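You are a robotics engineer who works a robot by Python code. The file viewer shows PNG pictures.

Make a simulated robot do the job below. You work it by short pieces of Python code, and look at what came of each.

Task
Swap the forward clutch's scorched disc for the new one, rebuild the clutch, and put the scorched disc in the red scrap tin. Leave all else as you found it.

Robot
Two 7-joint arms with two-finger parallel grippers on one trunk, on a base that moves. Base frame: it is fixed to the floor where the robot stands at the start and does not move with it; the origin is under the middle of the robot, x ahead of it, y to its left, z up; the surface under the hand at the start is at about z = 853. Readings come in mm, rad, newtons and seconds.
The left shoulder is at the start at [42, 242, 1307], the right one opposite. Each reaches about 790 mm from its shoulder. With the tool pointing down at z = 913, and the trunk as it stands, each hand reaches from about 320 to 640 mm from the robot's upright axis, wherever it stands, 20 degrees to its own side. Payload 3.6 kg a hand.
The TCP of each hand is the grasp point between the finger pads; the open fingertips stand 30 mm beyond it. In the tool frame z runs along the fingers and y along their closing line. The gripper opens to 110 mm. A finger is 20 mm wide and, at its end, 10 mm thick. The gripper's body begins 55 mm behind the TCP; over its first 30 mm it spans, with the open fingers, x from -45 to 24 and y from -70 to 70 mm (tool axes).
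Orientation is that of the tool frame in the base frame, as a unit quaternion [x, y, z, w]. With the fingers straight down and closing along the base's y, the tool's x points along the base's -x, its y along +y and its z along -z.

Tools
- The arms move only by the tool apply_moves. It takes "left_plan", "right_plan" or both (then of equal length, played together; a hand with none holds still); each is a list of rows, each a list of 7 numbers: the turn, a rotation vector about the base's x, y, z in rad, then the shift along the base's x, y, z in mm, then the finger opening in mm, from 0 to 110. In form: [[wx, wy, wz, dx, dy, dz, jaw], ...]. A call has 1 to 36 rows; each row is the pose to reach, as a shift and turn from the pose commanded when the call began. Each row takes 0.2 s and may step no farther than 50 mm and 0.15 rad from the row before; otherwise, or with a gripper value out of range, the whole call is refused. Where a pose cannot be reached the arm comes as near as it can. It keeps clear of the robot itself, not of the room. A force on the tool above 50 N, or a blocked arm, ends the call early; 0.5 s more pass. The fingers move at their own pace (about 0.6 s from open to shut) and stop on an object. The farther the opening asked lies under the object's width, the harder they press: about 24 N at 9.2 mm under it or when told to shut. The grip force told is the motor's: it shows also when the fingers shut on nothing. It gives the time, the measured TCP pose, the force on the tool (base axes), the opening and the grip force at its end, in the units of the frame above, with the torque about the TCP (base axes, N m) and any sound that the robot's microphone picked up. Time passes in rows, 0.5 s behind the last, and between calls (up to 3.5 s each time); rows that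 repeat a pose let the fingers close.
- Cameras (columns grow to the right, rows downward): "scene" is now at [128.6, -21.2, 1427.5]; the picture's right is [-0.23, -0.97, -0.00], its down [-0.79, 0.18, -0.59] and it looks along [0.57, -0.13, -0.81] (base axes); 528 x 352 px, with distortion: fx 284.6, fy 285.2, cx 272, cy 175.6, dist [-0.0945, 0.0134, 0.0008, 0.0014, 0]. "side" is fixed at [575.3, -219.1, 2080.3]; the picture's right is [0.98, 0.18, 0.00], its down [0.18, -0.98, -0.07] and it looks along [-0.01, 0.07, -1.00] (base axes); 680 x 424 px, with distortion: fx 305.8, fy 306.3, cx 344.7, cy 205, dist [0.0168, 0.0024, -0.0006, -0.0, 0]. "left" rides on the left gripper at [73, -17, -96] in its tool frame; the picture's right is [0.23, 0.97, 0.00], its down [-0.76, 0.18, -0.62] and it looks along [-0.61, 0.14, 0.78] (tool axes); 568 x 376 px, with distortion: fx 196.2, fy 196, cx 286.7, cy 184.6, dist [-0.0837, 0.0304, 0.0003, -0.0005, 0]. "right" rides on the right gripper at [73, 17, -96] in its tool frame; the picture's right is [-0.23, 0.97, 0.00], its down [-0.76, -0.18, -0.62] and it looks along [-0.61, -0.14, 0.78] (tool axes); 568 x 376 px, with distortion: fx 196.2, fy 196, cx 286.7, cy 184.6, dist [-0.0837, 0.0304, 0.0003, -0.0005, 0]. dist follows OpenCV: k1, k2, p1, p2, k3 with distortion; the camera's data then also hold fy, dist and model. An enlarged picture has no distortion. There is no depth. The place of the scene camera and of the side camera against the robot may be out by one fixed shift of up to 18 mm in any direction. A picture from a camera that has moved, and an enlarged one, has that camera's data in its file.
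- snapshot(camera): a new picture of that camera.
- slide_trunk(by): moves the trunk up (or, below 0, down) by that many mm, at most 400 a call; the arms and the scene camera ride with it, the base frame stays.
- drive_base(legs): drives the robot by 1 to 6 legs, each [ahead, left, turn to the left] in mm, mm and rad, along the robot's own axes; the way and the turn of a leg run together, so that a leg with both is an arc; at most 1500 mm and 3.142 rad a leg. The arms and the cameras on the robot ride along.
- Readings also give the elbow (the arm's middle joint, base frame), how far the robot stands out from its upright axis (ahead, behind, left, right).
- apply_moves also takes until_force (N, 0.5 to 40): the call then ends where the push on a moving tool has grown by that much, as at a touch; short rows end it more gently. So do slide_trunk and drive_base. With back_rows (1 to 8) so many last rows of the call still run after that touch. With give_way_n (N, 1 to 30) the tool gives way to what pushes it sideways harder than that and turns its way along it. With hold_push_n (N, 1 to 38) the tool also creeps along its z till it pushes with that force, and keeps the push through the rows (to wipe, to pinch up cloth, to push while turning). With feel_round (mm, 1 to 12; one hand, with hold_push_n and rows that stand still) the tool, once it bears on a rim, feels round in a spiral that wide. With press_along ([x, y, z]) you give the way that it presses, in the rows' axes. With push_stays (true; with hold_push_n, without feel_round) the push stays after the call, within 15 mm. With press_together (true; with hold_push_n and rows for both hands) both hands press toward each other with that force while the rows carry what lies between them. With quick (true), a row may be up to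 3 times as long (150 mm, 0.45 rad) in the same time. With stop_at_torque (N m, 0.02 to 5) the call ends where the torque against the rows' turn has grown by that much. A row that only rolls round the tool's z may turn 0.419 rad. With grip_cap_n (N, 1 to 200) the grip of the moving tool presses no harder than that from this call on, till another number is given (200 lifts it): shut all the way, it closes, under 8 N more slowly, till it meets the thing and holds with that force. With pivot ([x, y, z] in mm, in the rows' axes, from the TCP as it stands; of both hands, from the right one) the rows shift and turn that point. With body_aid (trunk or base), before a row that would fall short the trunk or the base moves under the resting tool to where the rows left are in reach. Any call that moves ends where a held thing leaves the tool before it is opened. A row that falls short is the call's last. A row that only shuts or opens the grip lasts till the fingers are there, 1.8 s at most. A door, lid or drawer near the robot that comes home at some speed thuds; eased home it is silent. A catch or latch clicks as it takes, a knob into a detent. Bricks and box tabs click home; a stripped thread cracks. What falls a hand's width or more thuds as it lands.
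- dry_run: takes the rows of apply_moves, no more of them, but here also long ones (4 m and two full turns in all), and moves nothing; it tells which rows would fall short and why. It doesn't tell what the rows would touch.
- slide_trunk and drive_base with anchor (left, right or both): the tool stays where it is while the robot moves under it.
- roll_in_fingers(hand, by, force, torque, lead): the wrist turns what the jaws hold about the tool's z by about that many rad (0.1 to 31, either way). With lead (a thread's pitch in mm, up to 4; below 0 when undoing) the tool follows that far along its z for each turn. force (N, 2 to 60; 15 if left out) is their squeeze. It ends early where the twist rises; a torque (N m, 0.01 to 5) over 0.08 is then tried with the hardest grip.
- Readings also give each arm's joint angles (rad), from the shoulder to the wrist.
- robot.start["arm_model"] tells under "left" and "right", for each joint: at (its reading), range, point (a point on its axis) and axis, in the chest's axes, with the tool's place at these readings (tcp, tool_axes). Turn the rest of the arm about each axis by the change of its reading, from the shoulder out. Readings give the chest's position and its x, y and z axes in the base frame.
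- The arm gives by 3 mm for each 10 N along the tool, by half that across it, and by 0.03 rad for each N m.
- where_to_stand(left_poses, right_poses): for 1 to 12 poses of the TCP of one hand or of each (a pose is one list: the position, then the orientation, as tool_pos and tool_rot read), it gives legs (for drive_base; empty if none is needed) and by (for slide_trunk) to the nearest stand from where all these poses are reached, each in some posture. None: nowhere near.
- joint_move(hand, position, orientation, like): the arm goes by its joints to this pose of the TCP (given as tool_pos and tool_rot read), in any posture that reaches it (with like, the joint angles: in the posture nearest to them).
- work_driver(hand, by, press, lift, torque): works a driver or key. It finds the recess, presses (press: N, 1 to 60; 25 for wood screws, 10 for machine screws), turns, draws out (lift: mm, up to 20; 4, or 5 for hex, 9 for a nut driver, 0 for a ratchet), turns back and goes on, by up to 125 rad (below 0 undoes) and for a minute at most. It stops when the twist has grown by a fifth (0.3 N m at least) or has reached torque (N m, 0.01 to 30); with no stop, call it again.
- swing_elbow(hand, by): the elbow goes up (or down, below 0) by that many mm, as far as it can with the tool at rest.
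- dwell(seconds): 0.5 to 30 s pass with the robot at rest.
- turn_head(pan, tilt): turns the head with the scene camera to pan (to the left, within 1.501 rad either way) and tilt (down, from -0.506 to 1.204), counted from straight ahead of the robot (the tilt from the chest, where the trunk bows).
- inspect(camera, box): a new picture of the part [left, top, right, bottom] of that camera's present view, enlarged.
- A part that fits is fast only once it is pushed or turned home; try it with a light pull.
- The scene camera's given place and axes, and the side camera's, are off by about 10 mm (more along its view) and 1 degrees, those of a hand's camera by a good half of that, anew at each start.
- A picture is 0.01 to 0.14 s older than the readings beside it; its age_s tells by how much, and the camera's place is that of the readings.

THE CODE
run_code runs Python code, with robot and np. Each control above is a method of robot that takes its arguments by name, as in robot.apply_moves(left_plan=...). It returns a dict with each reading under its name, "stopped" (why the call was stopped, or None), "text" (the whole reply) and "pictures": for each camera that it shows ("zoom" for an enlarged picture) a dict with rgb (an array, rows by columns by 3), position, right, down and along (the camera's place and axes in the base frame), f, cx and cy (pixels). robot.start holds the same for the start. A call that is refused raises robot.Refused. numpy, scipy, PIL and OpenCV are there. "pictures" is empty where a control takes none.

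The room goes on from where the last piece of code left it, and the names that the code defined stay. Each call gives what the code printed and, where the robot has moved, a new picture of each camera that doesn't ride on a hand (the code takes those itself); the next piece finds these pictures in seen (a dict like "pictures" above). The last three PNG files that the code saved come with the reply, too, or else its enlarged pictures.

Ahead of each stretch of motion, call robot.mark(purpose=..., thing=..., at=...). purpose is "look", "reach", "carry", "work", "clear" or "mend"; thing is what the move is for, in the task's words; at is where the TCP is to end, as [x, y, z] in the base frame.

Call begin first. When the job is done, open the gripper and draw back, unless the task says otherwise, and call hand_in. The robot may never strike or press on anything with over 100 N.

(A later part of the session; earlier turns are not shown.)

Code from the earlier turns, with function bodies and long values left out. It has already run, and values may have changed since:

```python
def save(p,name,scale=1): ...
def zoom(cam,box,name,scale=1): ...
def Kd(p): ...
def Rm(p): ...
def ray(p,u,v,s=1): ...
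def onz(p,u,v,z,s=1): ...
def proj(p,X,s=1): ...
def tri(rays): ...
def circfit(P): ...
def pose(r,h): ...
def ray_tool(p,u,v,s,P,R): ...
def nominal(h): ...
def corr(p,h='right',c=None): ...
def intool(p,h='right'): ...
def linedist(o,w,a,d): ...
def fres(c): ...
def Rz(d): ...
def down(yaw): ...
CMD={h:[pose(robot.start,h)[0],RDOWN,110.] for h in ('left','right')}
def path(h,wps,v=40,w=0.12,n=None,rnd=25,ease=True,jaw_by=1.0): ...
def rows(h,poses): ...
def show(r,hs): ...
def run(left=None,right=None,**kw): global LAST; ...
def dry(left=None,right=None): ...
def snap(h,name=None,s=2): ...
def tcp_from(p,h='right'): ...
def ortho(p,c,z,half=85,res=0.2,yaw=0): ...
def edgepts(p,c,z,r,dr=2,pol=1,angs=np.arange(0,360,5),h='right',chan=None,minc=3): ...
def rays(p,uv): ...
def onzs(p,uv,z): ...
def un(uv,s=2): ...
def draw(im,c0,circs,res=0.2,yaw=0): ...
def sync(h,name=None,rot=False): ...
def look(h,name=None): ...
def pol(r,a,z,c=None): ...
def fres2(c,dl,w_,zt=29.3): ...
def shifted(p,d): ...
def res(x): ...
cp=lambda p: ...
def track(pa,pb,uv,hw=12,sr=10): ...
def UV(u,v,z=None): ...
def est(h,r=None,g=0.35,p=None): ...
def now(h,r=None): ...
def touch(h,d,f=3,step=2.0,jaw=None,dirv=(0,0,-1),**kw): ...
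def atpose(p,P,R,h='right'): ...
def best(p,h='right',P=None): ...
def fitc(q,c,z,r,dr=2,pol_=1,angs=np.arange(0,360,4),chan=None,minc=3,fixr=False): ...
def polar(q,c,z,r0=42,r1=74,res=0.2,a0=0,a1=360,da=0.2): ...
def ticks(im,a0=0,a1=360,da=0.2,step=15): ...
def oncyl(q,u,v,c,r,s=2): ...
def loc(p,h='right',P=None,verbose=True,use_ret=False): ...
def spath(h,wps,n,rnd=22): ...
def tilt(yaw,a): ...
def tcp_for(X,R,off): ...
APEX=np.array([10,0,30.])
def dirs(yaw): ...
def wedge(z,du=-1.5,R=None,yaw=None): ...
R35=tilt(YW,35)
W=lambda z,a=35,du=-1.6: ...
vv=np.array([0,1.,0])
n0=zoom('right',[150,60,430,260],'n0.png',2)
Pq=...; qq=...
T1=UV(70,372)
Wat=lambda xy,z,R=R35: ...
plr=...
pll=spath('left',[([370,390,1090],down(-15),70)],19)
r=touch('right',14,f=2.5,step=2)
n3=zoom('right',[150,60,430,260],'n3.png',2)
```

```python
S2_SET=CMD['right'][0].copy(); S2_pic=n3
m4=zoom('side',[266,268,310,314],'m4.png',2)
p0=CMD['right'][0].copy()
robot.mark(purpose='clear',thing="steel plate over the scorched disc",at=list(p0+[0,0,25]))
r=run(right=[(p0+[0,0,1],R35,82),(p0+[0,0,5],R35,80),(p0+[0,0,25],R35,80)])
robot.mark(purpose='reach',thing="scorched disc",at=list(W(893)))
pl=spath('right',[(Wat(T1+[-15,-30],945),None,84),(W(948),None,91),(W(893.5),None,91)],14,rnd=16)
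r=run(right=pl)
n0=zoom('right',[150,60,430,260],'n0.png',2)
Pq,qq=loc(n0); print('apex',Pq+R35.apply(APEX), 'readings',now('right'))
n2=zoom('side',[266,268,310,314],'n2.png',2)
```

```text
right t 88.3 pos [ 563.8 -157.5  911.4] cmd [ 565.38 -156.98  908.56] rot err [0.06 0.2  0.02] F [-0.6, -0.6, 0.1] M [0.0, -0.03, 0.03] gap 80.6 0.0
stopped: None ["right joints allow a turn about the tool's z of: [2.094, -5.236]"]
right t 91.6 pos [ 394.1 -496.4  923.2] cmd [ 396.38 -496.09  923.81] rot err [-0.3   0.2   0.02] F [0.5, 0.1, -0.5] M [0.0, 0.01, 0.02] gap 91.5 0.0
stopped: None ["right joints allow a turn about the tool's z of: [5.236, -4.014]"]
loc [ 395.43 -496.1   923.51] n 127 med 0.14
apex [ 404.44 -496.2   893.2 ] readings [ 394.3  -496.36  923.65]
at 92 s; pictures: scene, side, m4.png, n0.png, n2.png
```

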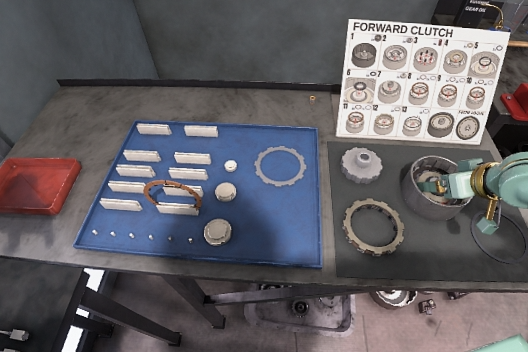

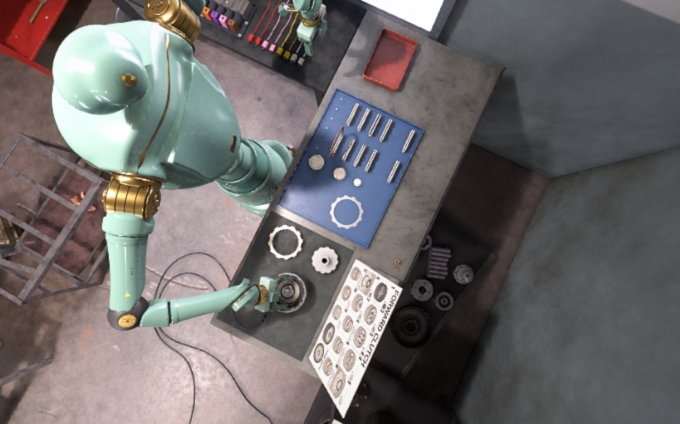

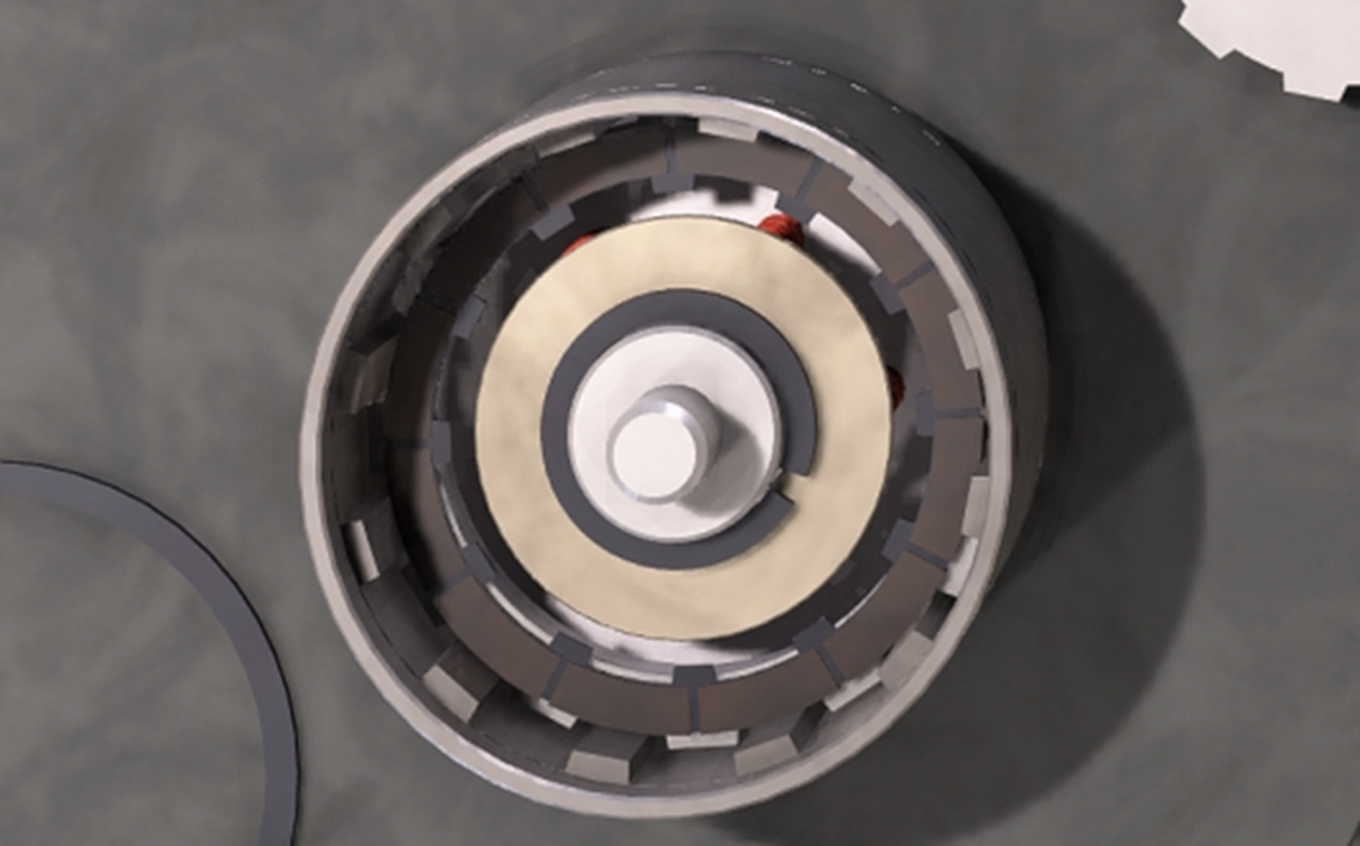

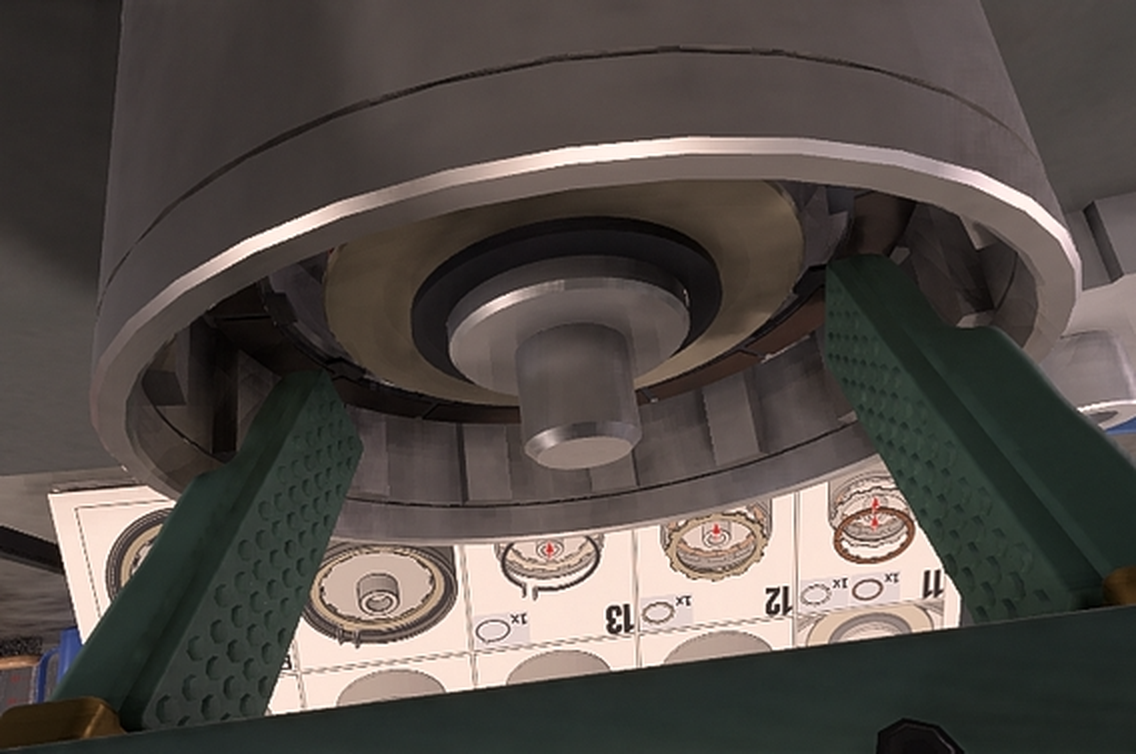

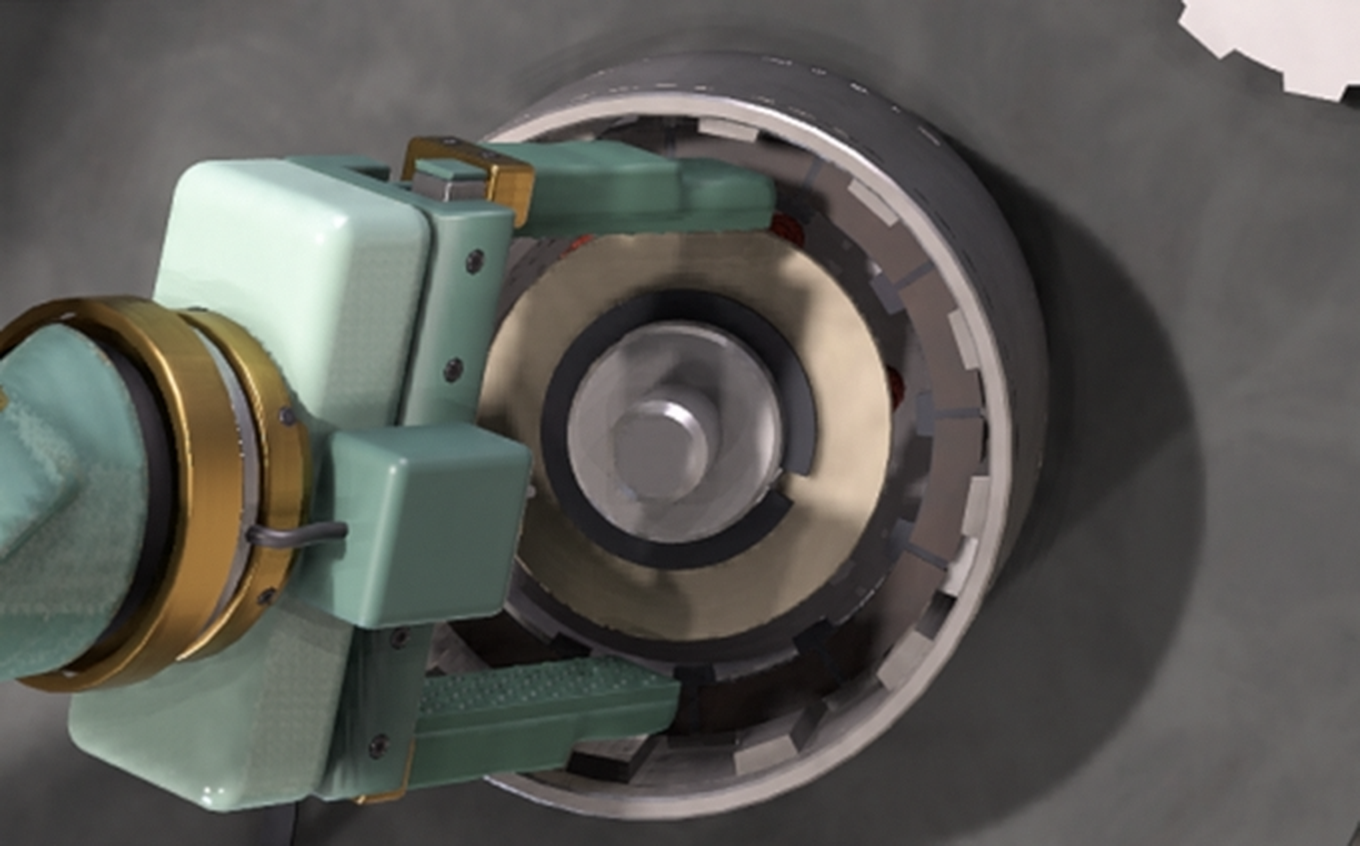

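```python
CMD['right']=[Pq.copy(),R35,91]
robot.mark(purpose='reach',thing="scorched disc",at=list(W(884)))
r=run(right=[(W(890),R35,91),(W(888),R35,91)])
n0=zoom('right',[150,60,430,260],'n0.png',2)
print('readings apex',now('right')+R35.apply(APEX))
r=run(right=[(W(887),R35,83.5),(W(885.5),R35,83.5),(W(884),R35,83.5),(W(882.6),R35,83.5),(W(881.5),R35,83.5)])
n0=zoom('right',[150,60,430,260],'n0.png',2)
print('readings apex',now('right')+R35.apply(APEX))
Pq,qq=loc(n0); print('apex',Pq+R35.apply(APEX))
n3=zoom('right',[335,115,395,165],'n3.png',2)
n2=zoom('side',[266,268,310,314],'n2.png',2)
```

```text
right t 92.2 pos [ 393.8 -495.4  919. ] cmd [ 396.38 -496.09  918.31] rot err [-0.3   0.2   0.02] F [0.3, 0.6, 0.3] M [-0.01, -0.02, -0.01] gap 91.5 0.1
stopped: None ["right joints allow a turn about the tool's z of: [5.236, -4.014]"]
readings apex [ 403.15 -495.67  887.99]
right t 93.3 pos [ 394.3 -495.5  917.4] cmd [ 396.38 -496.09  911.81] rot err [-0.01  0.09 -0.12] F [-2.4, -1.1, 6.4] M [0.18, -0.02, 0.06] gap 85.3 4.6
stopped: None ["right joints allow a turn about the tool's z of: [5.236, -4.014]"]
readings apex [ 403.73 -495.79  887.66]
loc [ 396.65 -495.95  917.12] n 116 med 0.14
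apex [ 405.66 -496.04  886.81]
at 93 s; pictures: scene, side, n0.png, n3.png, n2.png
```

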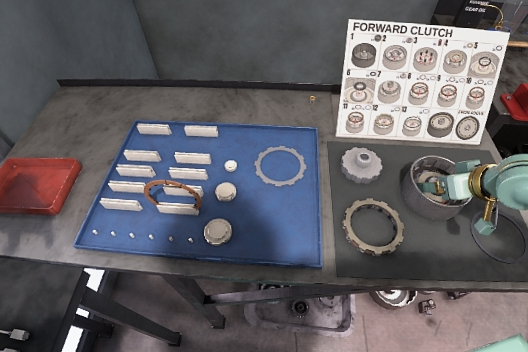

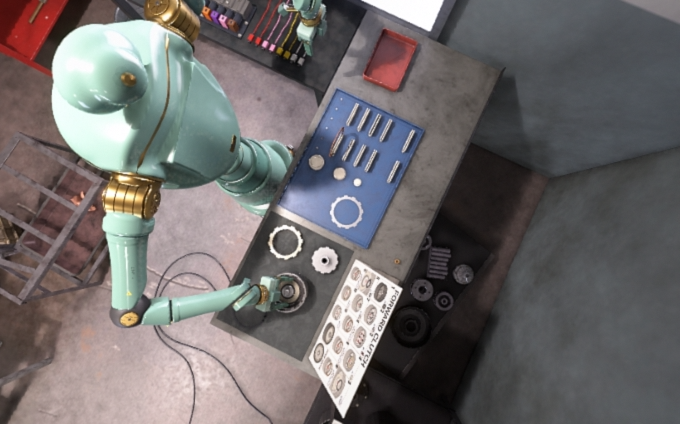

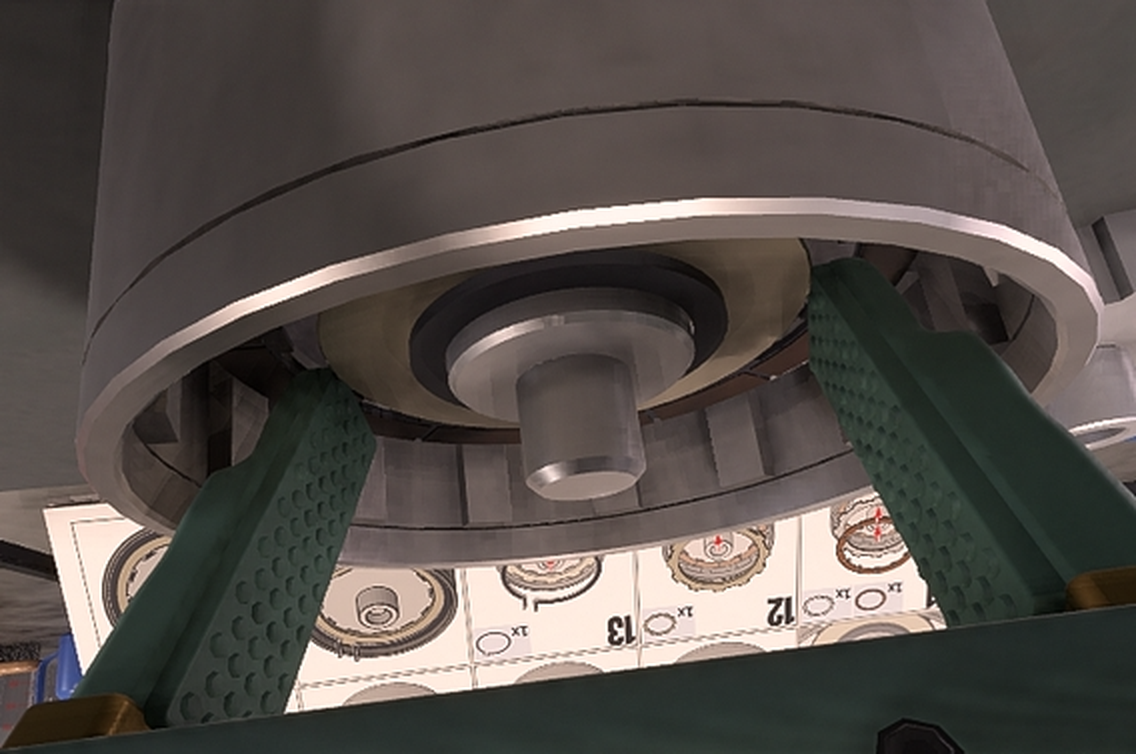

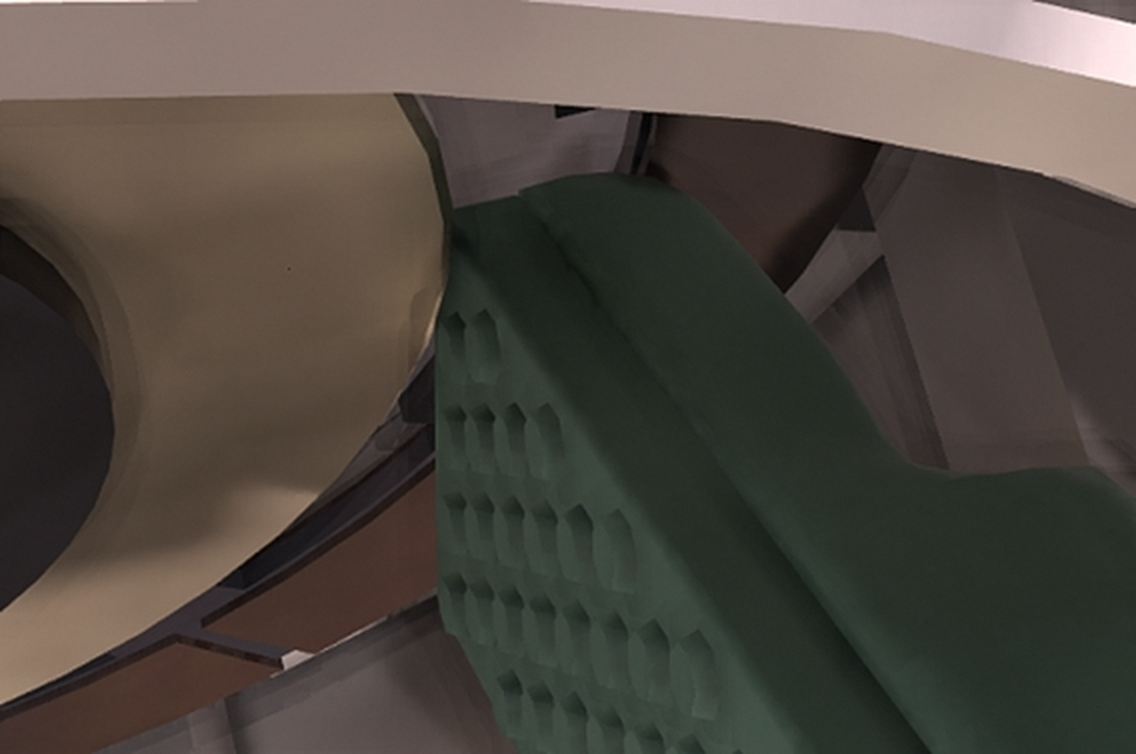

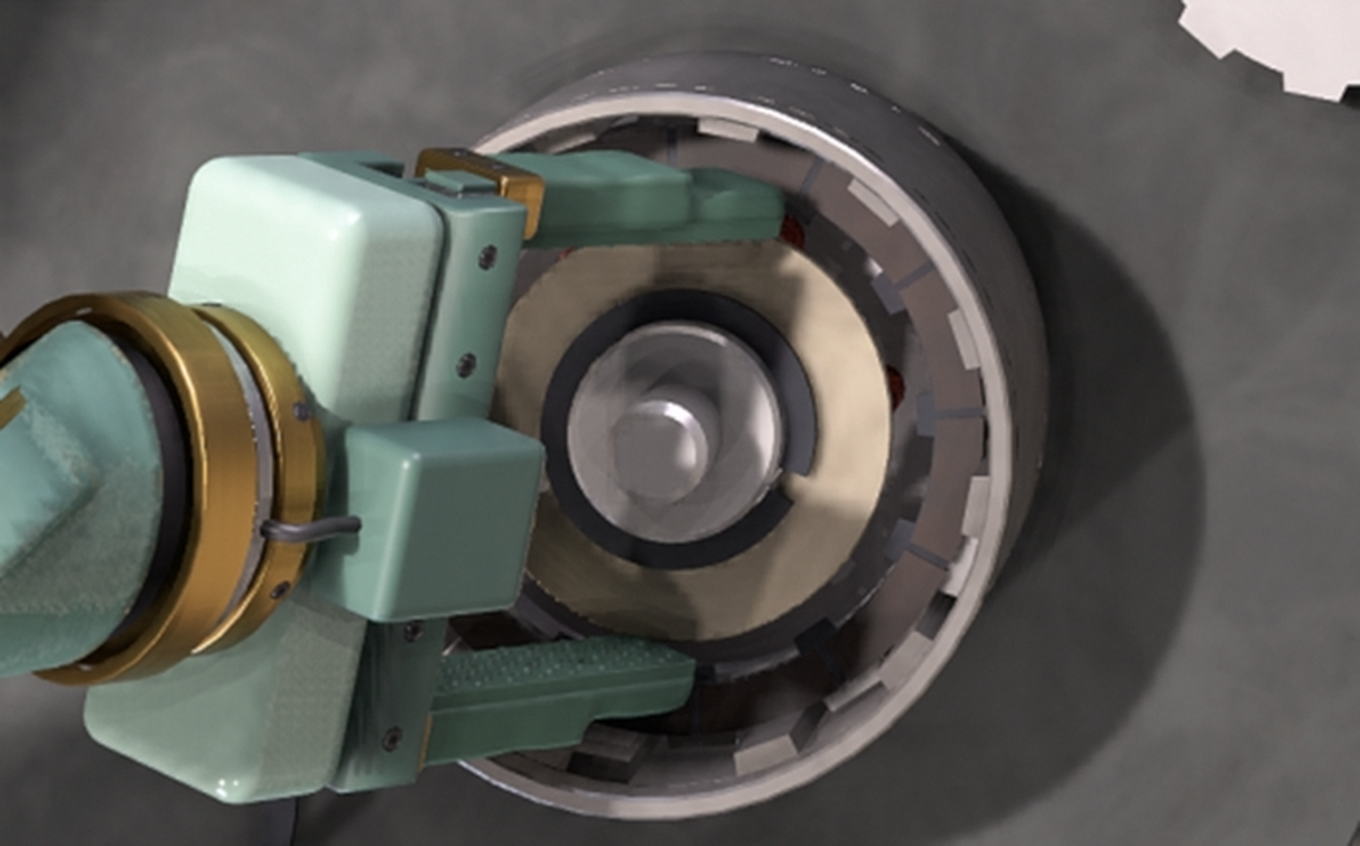

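```python
robot.mark(purpose='work',thing="scorched disc",at=list(W(887)+1.2*vv))
r=run(right=[(W(882.5)+0.6*vv,R35,87.5),(W(883.5)+1.3*vv,R35,87.5)])
n0=zoom('right',[150,60,430,260],'n0.png',2)
print('readings apex',now('right')+R35.apply(APEX))
Pq,qq=loc(n0); print('apex',Pq+R35.apply(APEX))
n3=zoom('right',[335,115,395,165],'n3.png',2)
n2b=zoom('side',[266,268,310,314],'n2.png',2)
for uv in [(926,414),(890,292),(900,540),(812,637)]: print(track(n2,n2b,uv,14,8))
```

```text
right t 94.5 pos [ 396.2 -494.8  917.5] cmd [ 396.38 -494.79  913.81] rot err [ 0.21 -0.28 -0.06] F [-2.3, -1.0, 4.6] M [0.21, -0.03, 0.1] gap 87.0 0.2
stopped: None ["right joints allow a turn about the tool's z of: [5.236, -4.014]"]
readings apex [ 405.07 -495.2   886.61]
loc [ 397.37 -494.55  916.62] n 121 med 0.19
apex [ 406.39 -494.64  886.31]
(array([ 1.75, -4.25]), 0.91)
(array([ 3.25, -4.25]), 0.91)
(array([ 4., -5.]), 0.97)
(array([ 3.  , -5.25]), 0.93)
at 95 s; pictures: scene, side, n0.png, n3.png, n2.png
```

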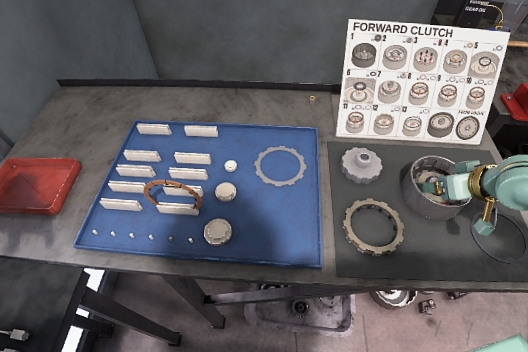

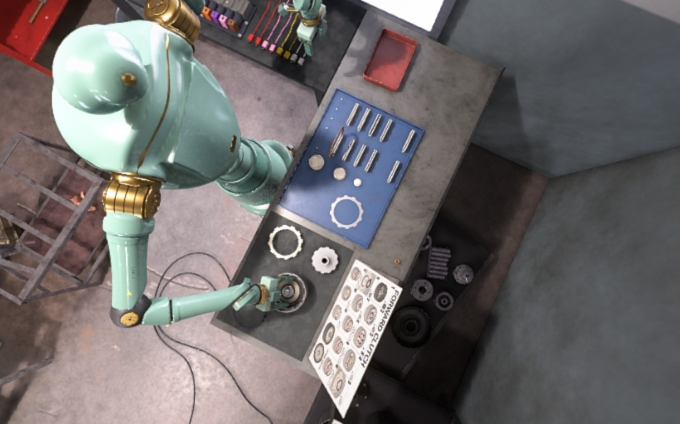

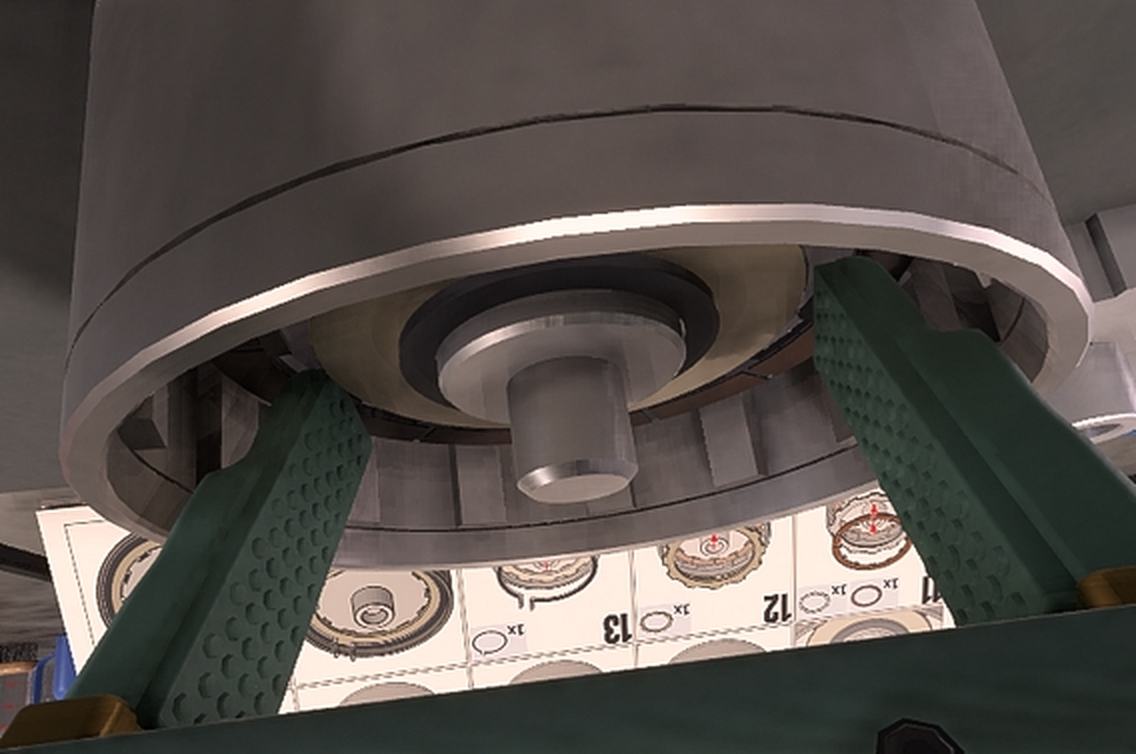

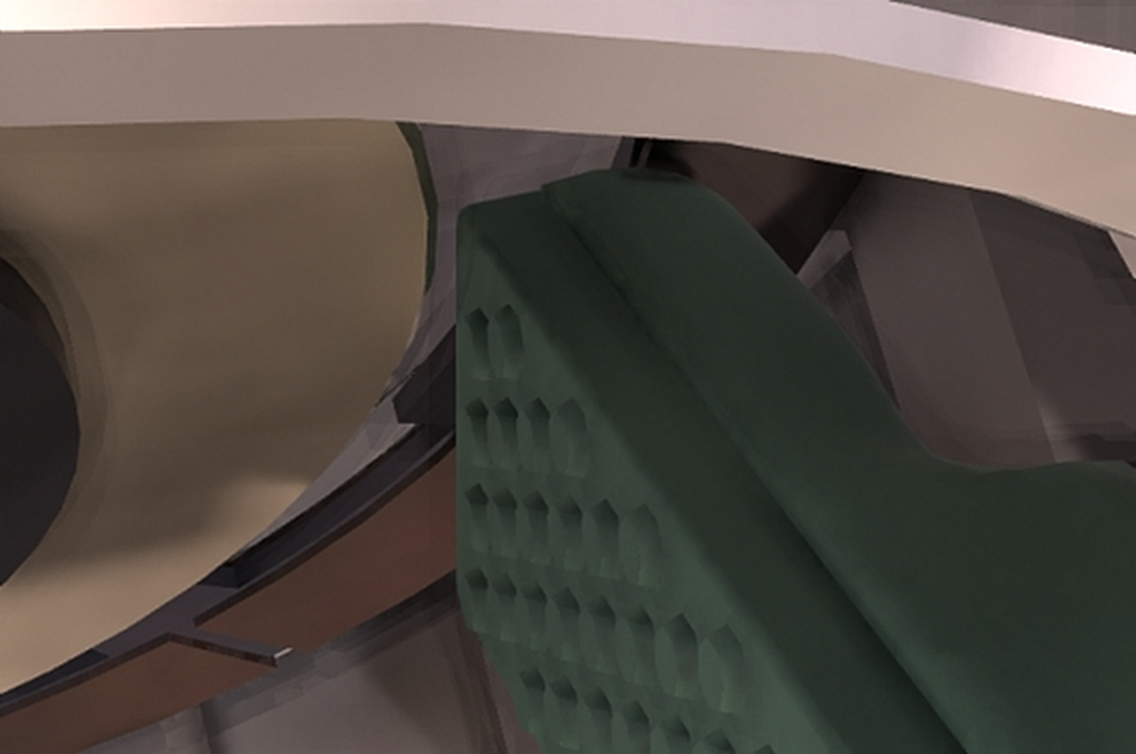

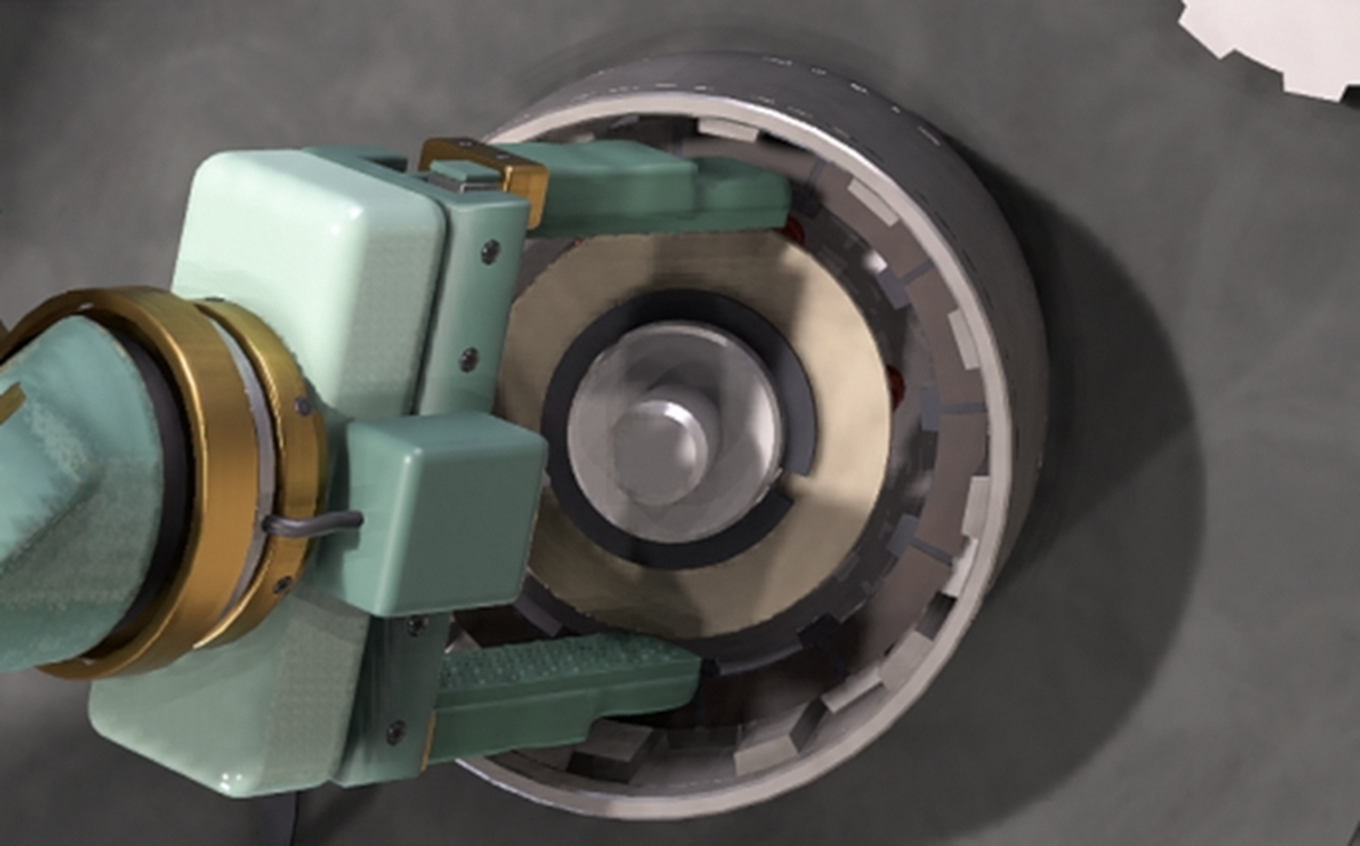

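```python
robot.mark(purpose='reach',thing="scorched disc",at=list(W(884)))
r=run(right=[(W(886.5)+1.0*vv,R35,87.5),(W(888.3)+0.3*vv,R35,87.5)])
print('readings apex',now('right')+R35.apply(APEX))
r=run(right=[(W(887.5),R35,83.5),(W(886),R35,83.5),(W(884),R35,83.5),(W(882.4),R35,83.5),(W(881),R35,83.5)])
n0=zoom('right',[150,60,430,260],'n0.png',2)
print('readings apex',now('right')+R35.apply(APEX))
Pq,qq=loc(n0); print('apex',Pq+R35.apply(APEX))
n3=zoom('right',[335,115,395,165],'n3.png',2)
n2c=zoom('side',[266,268,310,314],'n2.png',2)
for uv in [(926,414),(890,292),(900,540),(812,637)]: print(track(n2,n2c,uv,14,8))
```

```text
right t 95.3 pos [ 393.9 -495.9  920.1] cmd [ 396.38 -495.79  918.61] rot err [-0.08 -0.28  0.09] F [0.0, -0.3, 0.3] M [-0.01, -0.02, -0.02] gap 87.2 0.0
stopped: None ["right joints allow a turn about the tool's z of: [5.236, -4.014]"]
readings apex [ 404.39 -495.78  889.56]
right t 96.6 pos [ 395.7 -494.8  914.7] cmd [ 396.38 -496.09  911.31] rot err [ 0.06 -0.38  0.02] F [0.6, -0.2, 3.7] M [-0.01, -0.03, -0.05] gap 85.1 5.0
stopped: None ["right joints allow a turn about the tool's z of: [5.236, -4.014]"]
readings apex [ 405.2  -495.    883.94]
loc [ 397.98 -495.42  914.43] n 101 med 0.15
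apex [ 407.   -495.51  884.12]
(array([ 1.75, -3.5 ]), 0.92)
(array([ 3.25, -3.  ]), 0.93)
(array([ 3.  , -4.25]), 0.96)
(array([ 3.75, -3.75]), 0.94)
at 97 s; pictures: scene, side, n0.png, n3.png, n2.png
```

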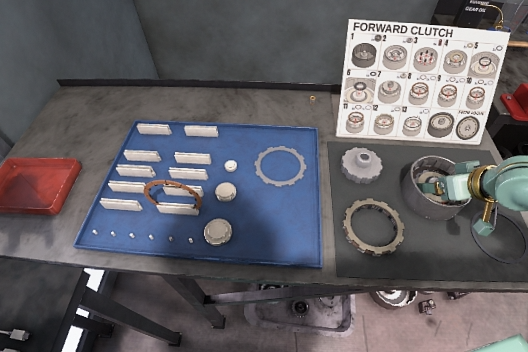

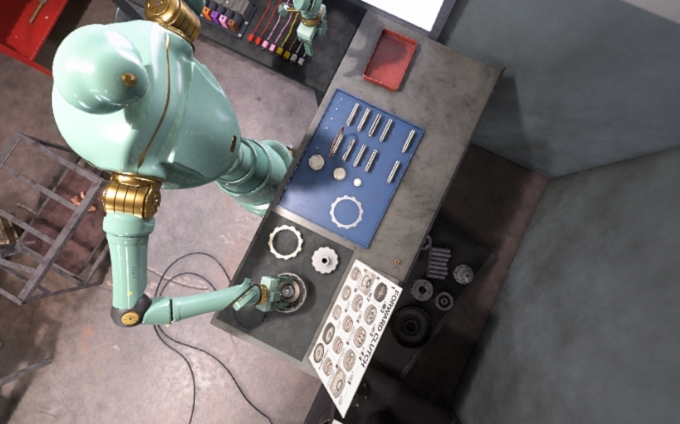

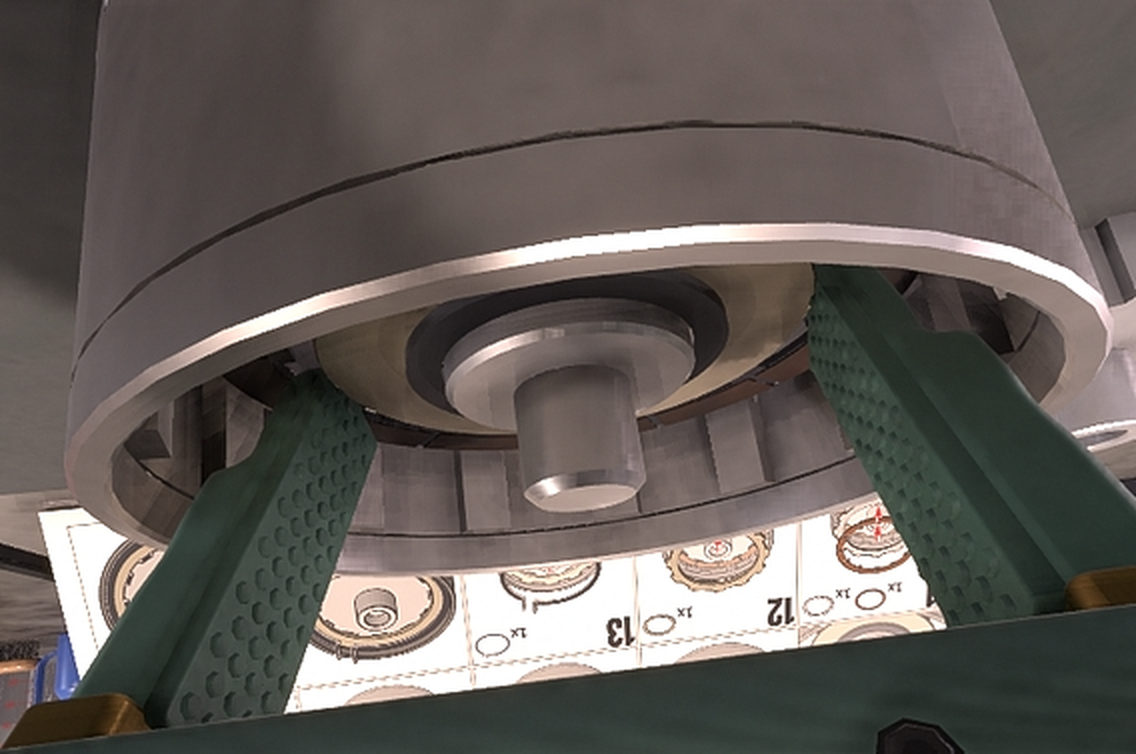

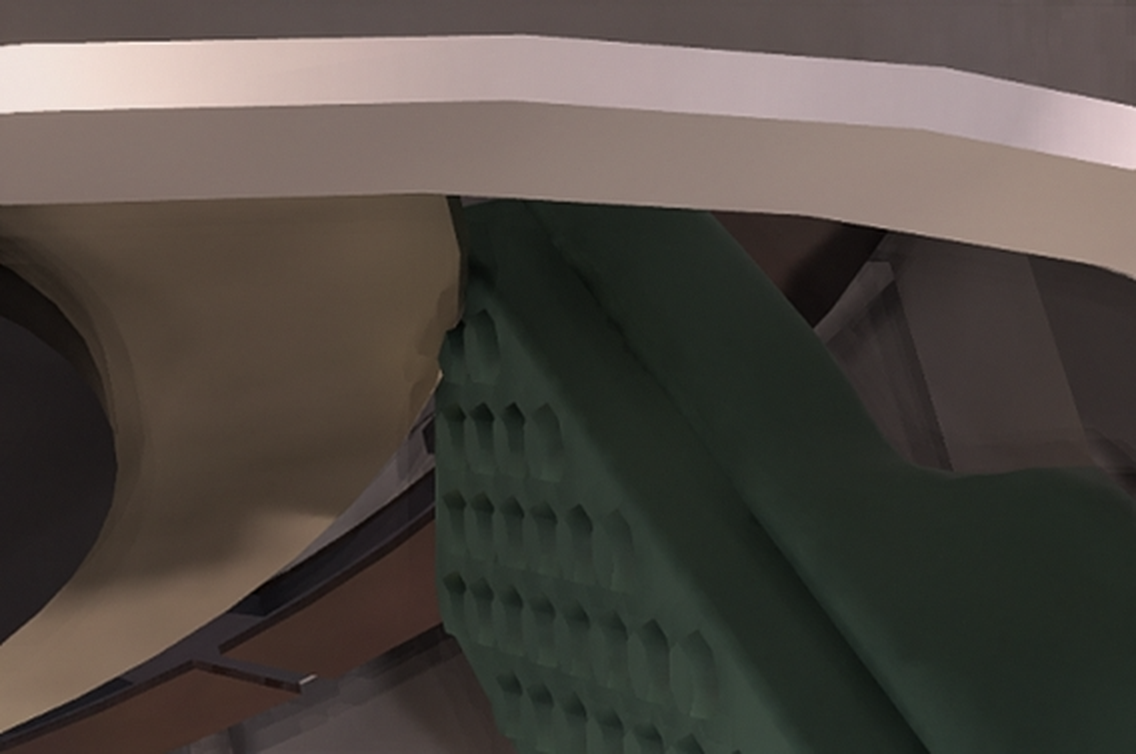

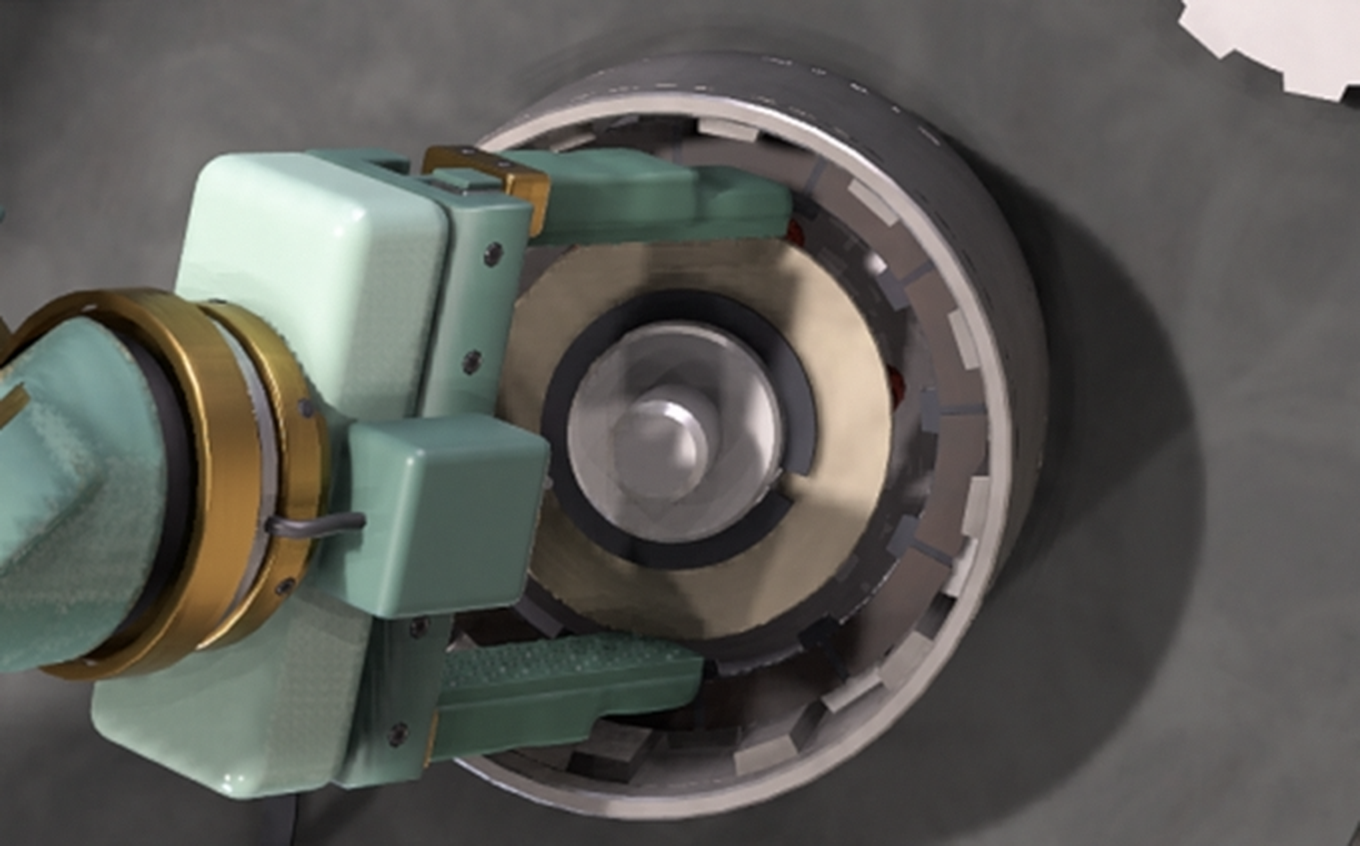

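```python
robot.mark(purpose='reach',thing="scorched disc",at=list(W(884)))
r=run(right=[(W(882),R35,86),(W(882.8),R35,90.5)])
print('readings apex',now('right')+R35.apply(APEX))
if r['right_finger_gap']<89.3:
    robot.mark(purpose='carry',thing="scorched disc",at=list(W(910)))
    r=run(right=[(W(z),R35,90.5) for z in (885,889,895,902,907,910)])
    n3=zoom('right',[150,60,430,260],'n3.png',2)
    Pq,qq=loc(n3); print('apex',Pq+R35.apply(APEX))
    n1=zoom('scene',[405,150,475,215],'n1.png',2)
```

```text
right t 97.2 pos [ 395.6 -494.7  914.4] cmd [ 396.38 -496.09  913.11] rot err [ 0.06 -0.02  0.02] F [0.2, 0.7, 1.5] M [-0.05, -0.04, 0.04] gap 87.2 0.0
stopped: None ["right joints allow a turn about the tool's z of: [5.236, -4.014]"]
readings apex [ 405.41 -495.8   883.47]
right t 98.9 pos [ 395.3 -495.9  940.9] cmd [ 396.38 -496.09  940.31] rot err [ 0.1   0.09 -0.09] F [-0.3, -0.5, -0.5] M [0.0, 0.01, 0.0] gap 87.0 0.0
stopped: None ["right joints allow a turn about the tool's z of: [5.236, -4.014]"]
loc [ 396.89 -495.69  941.18] n 128 med 0.18
apex [ 405.9  -495.78  910.87]
at 99 s; pictures: scene, side, n3.png, n1.png
```

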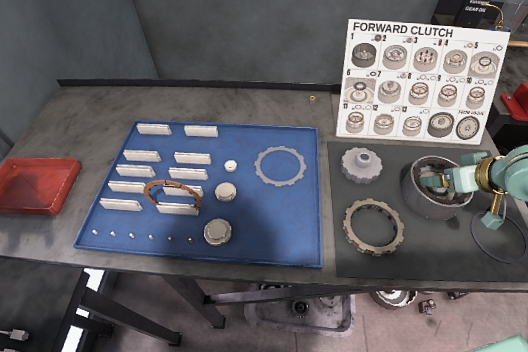

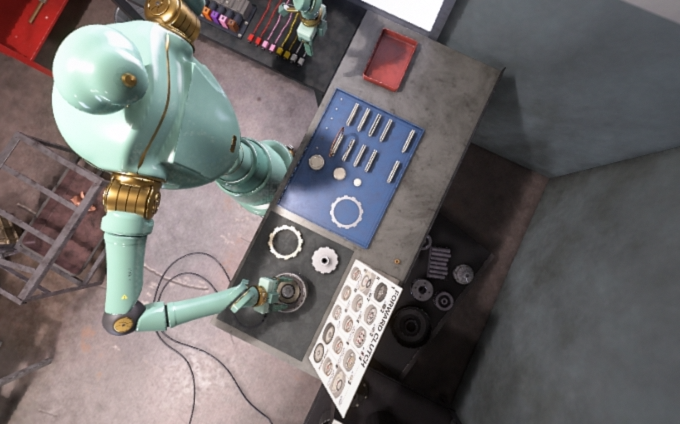

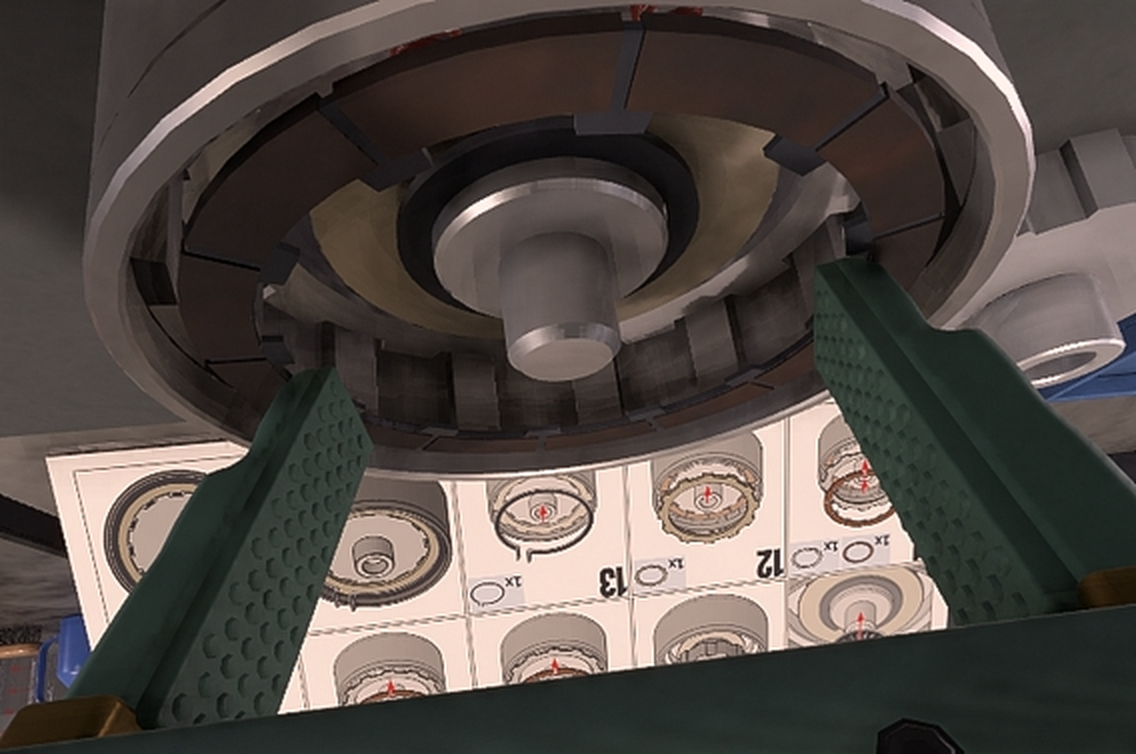

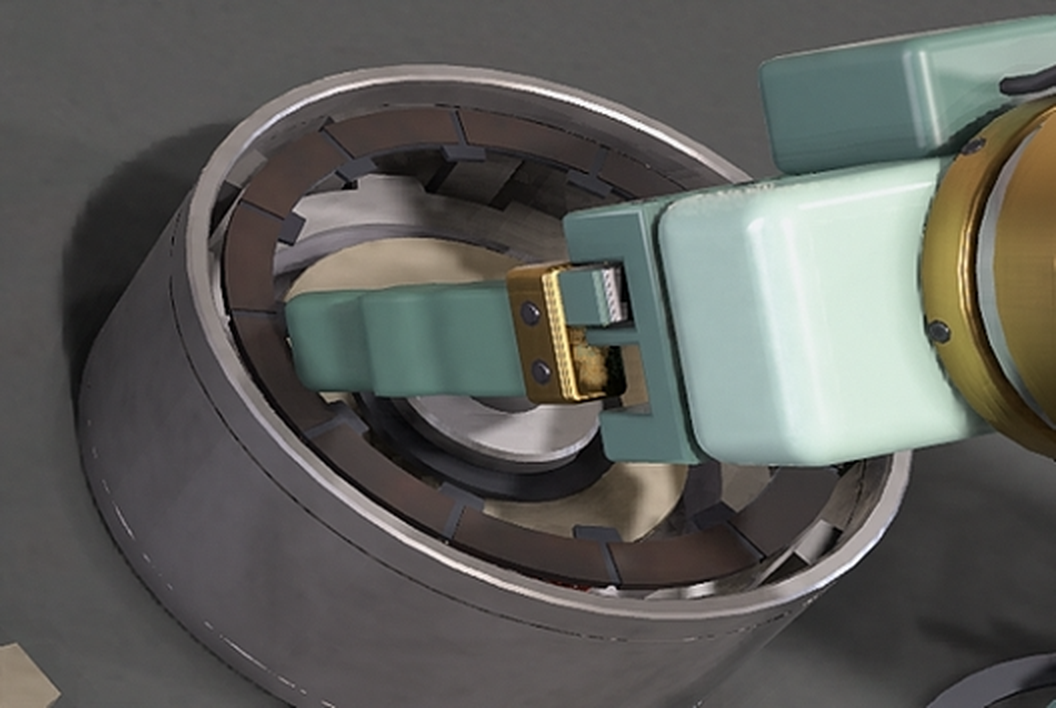

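```python
T2=UV(-85,372)
CMD['right'][0]=(Pq+now('right'))/2
robot.mark(purpose='carry',thing="scorched disc",at=list(Wat(T2,853.3)))
plr=spath('right',[(W(955),None,None),(Wat(T2,945),None,None),(Wat(T2,858),None,None)],16,rnd=16)
dry(right=plr)
r=run(right=plr)
r=touch('right',9,f=2.5,step=2)
print('apex',CMD['right'][0]+R35.apply(APEX))
n3=zoom('right',[150,60,430,260],'n3.png',2)
w1=zoom('scene',[130,165,220,230],'w1.png',2)
w2=zoom('side',[318,118,362,166],'w2.png',2)
```

```text
every row is in reach
right t 102.5 pos [ 416.2 -114.3  888.8] cmd [ 415.49 -114.92  888.31] rot err [-0.01  0.09 -0.12] F [0.3, 0.5, -0.1] M [-0.01, -0.05, 0.02] gap 87.3 0.1
stopped: None ["right joints allow a turn about the tool's z of: [1.745, -5.76]"]
right t 104.0 pos [ 415.9 -114.7  884.5] cmd [ 415.9 -114.7  884.5] rot err [0. 0. 0.] F [-1.6, -1.2, 2.4] M [-0.07, 0.01, -0.07] gap 87.3 0.1
stopped: stopped in row 5 (right hand): the force on the tool changed by as much as was asked; the commanded pose now lies on the row's line, as far along as the tool got ["right joints allow a turn about the tool's z of: [1.745, -5.76]", "stopped in row 5 (right hand): the force on the tool changed by as much as was asked; the commanded pose now lies on the row's line, as far along as the tool got"]
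touch at [ 415.94 -115.34  883.87]
apex [ 424.96 -115.44  853.56]
at 104 s; pictures: scene, side, n3.png, w1.png, w2.png
```

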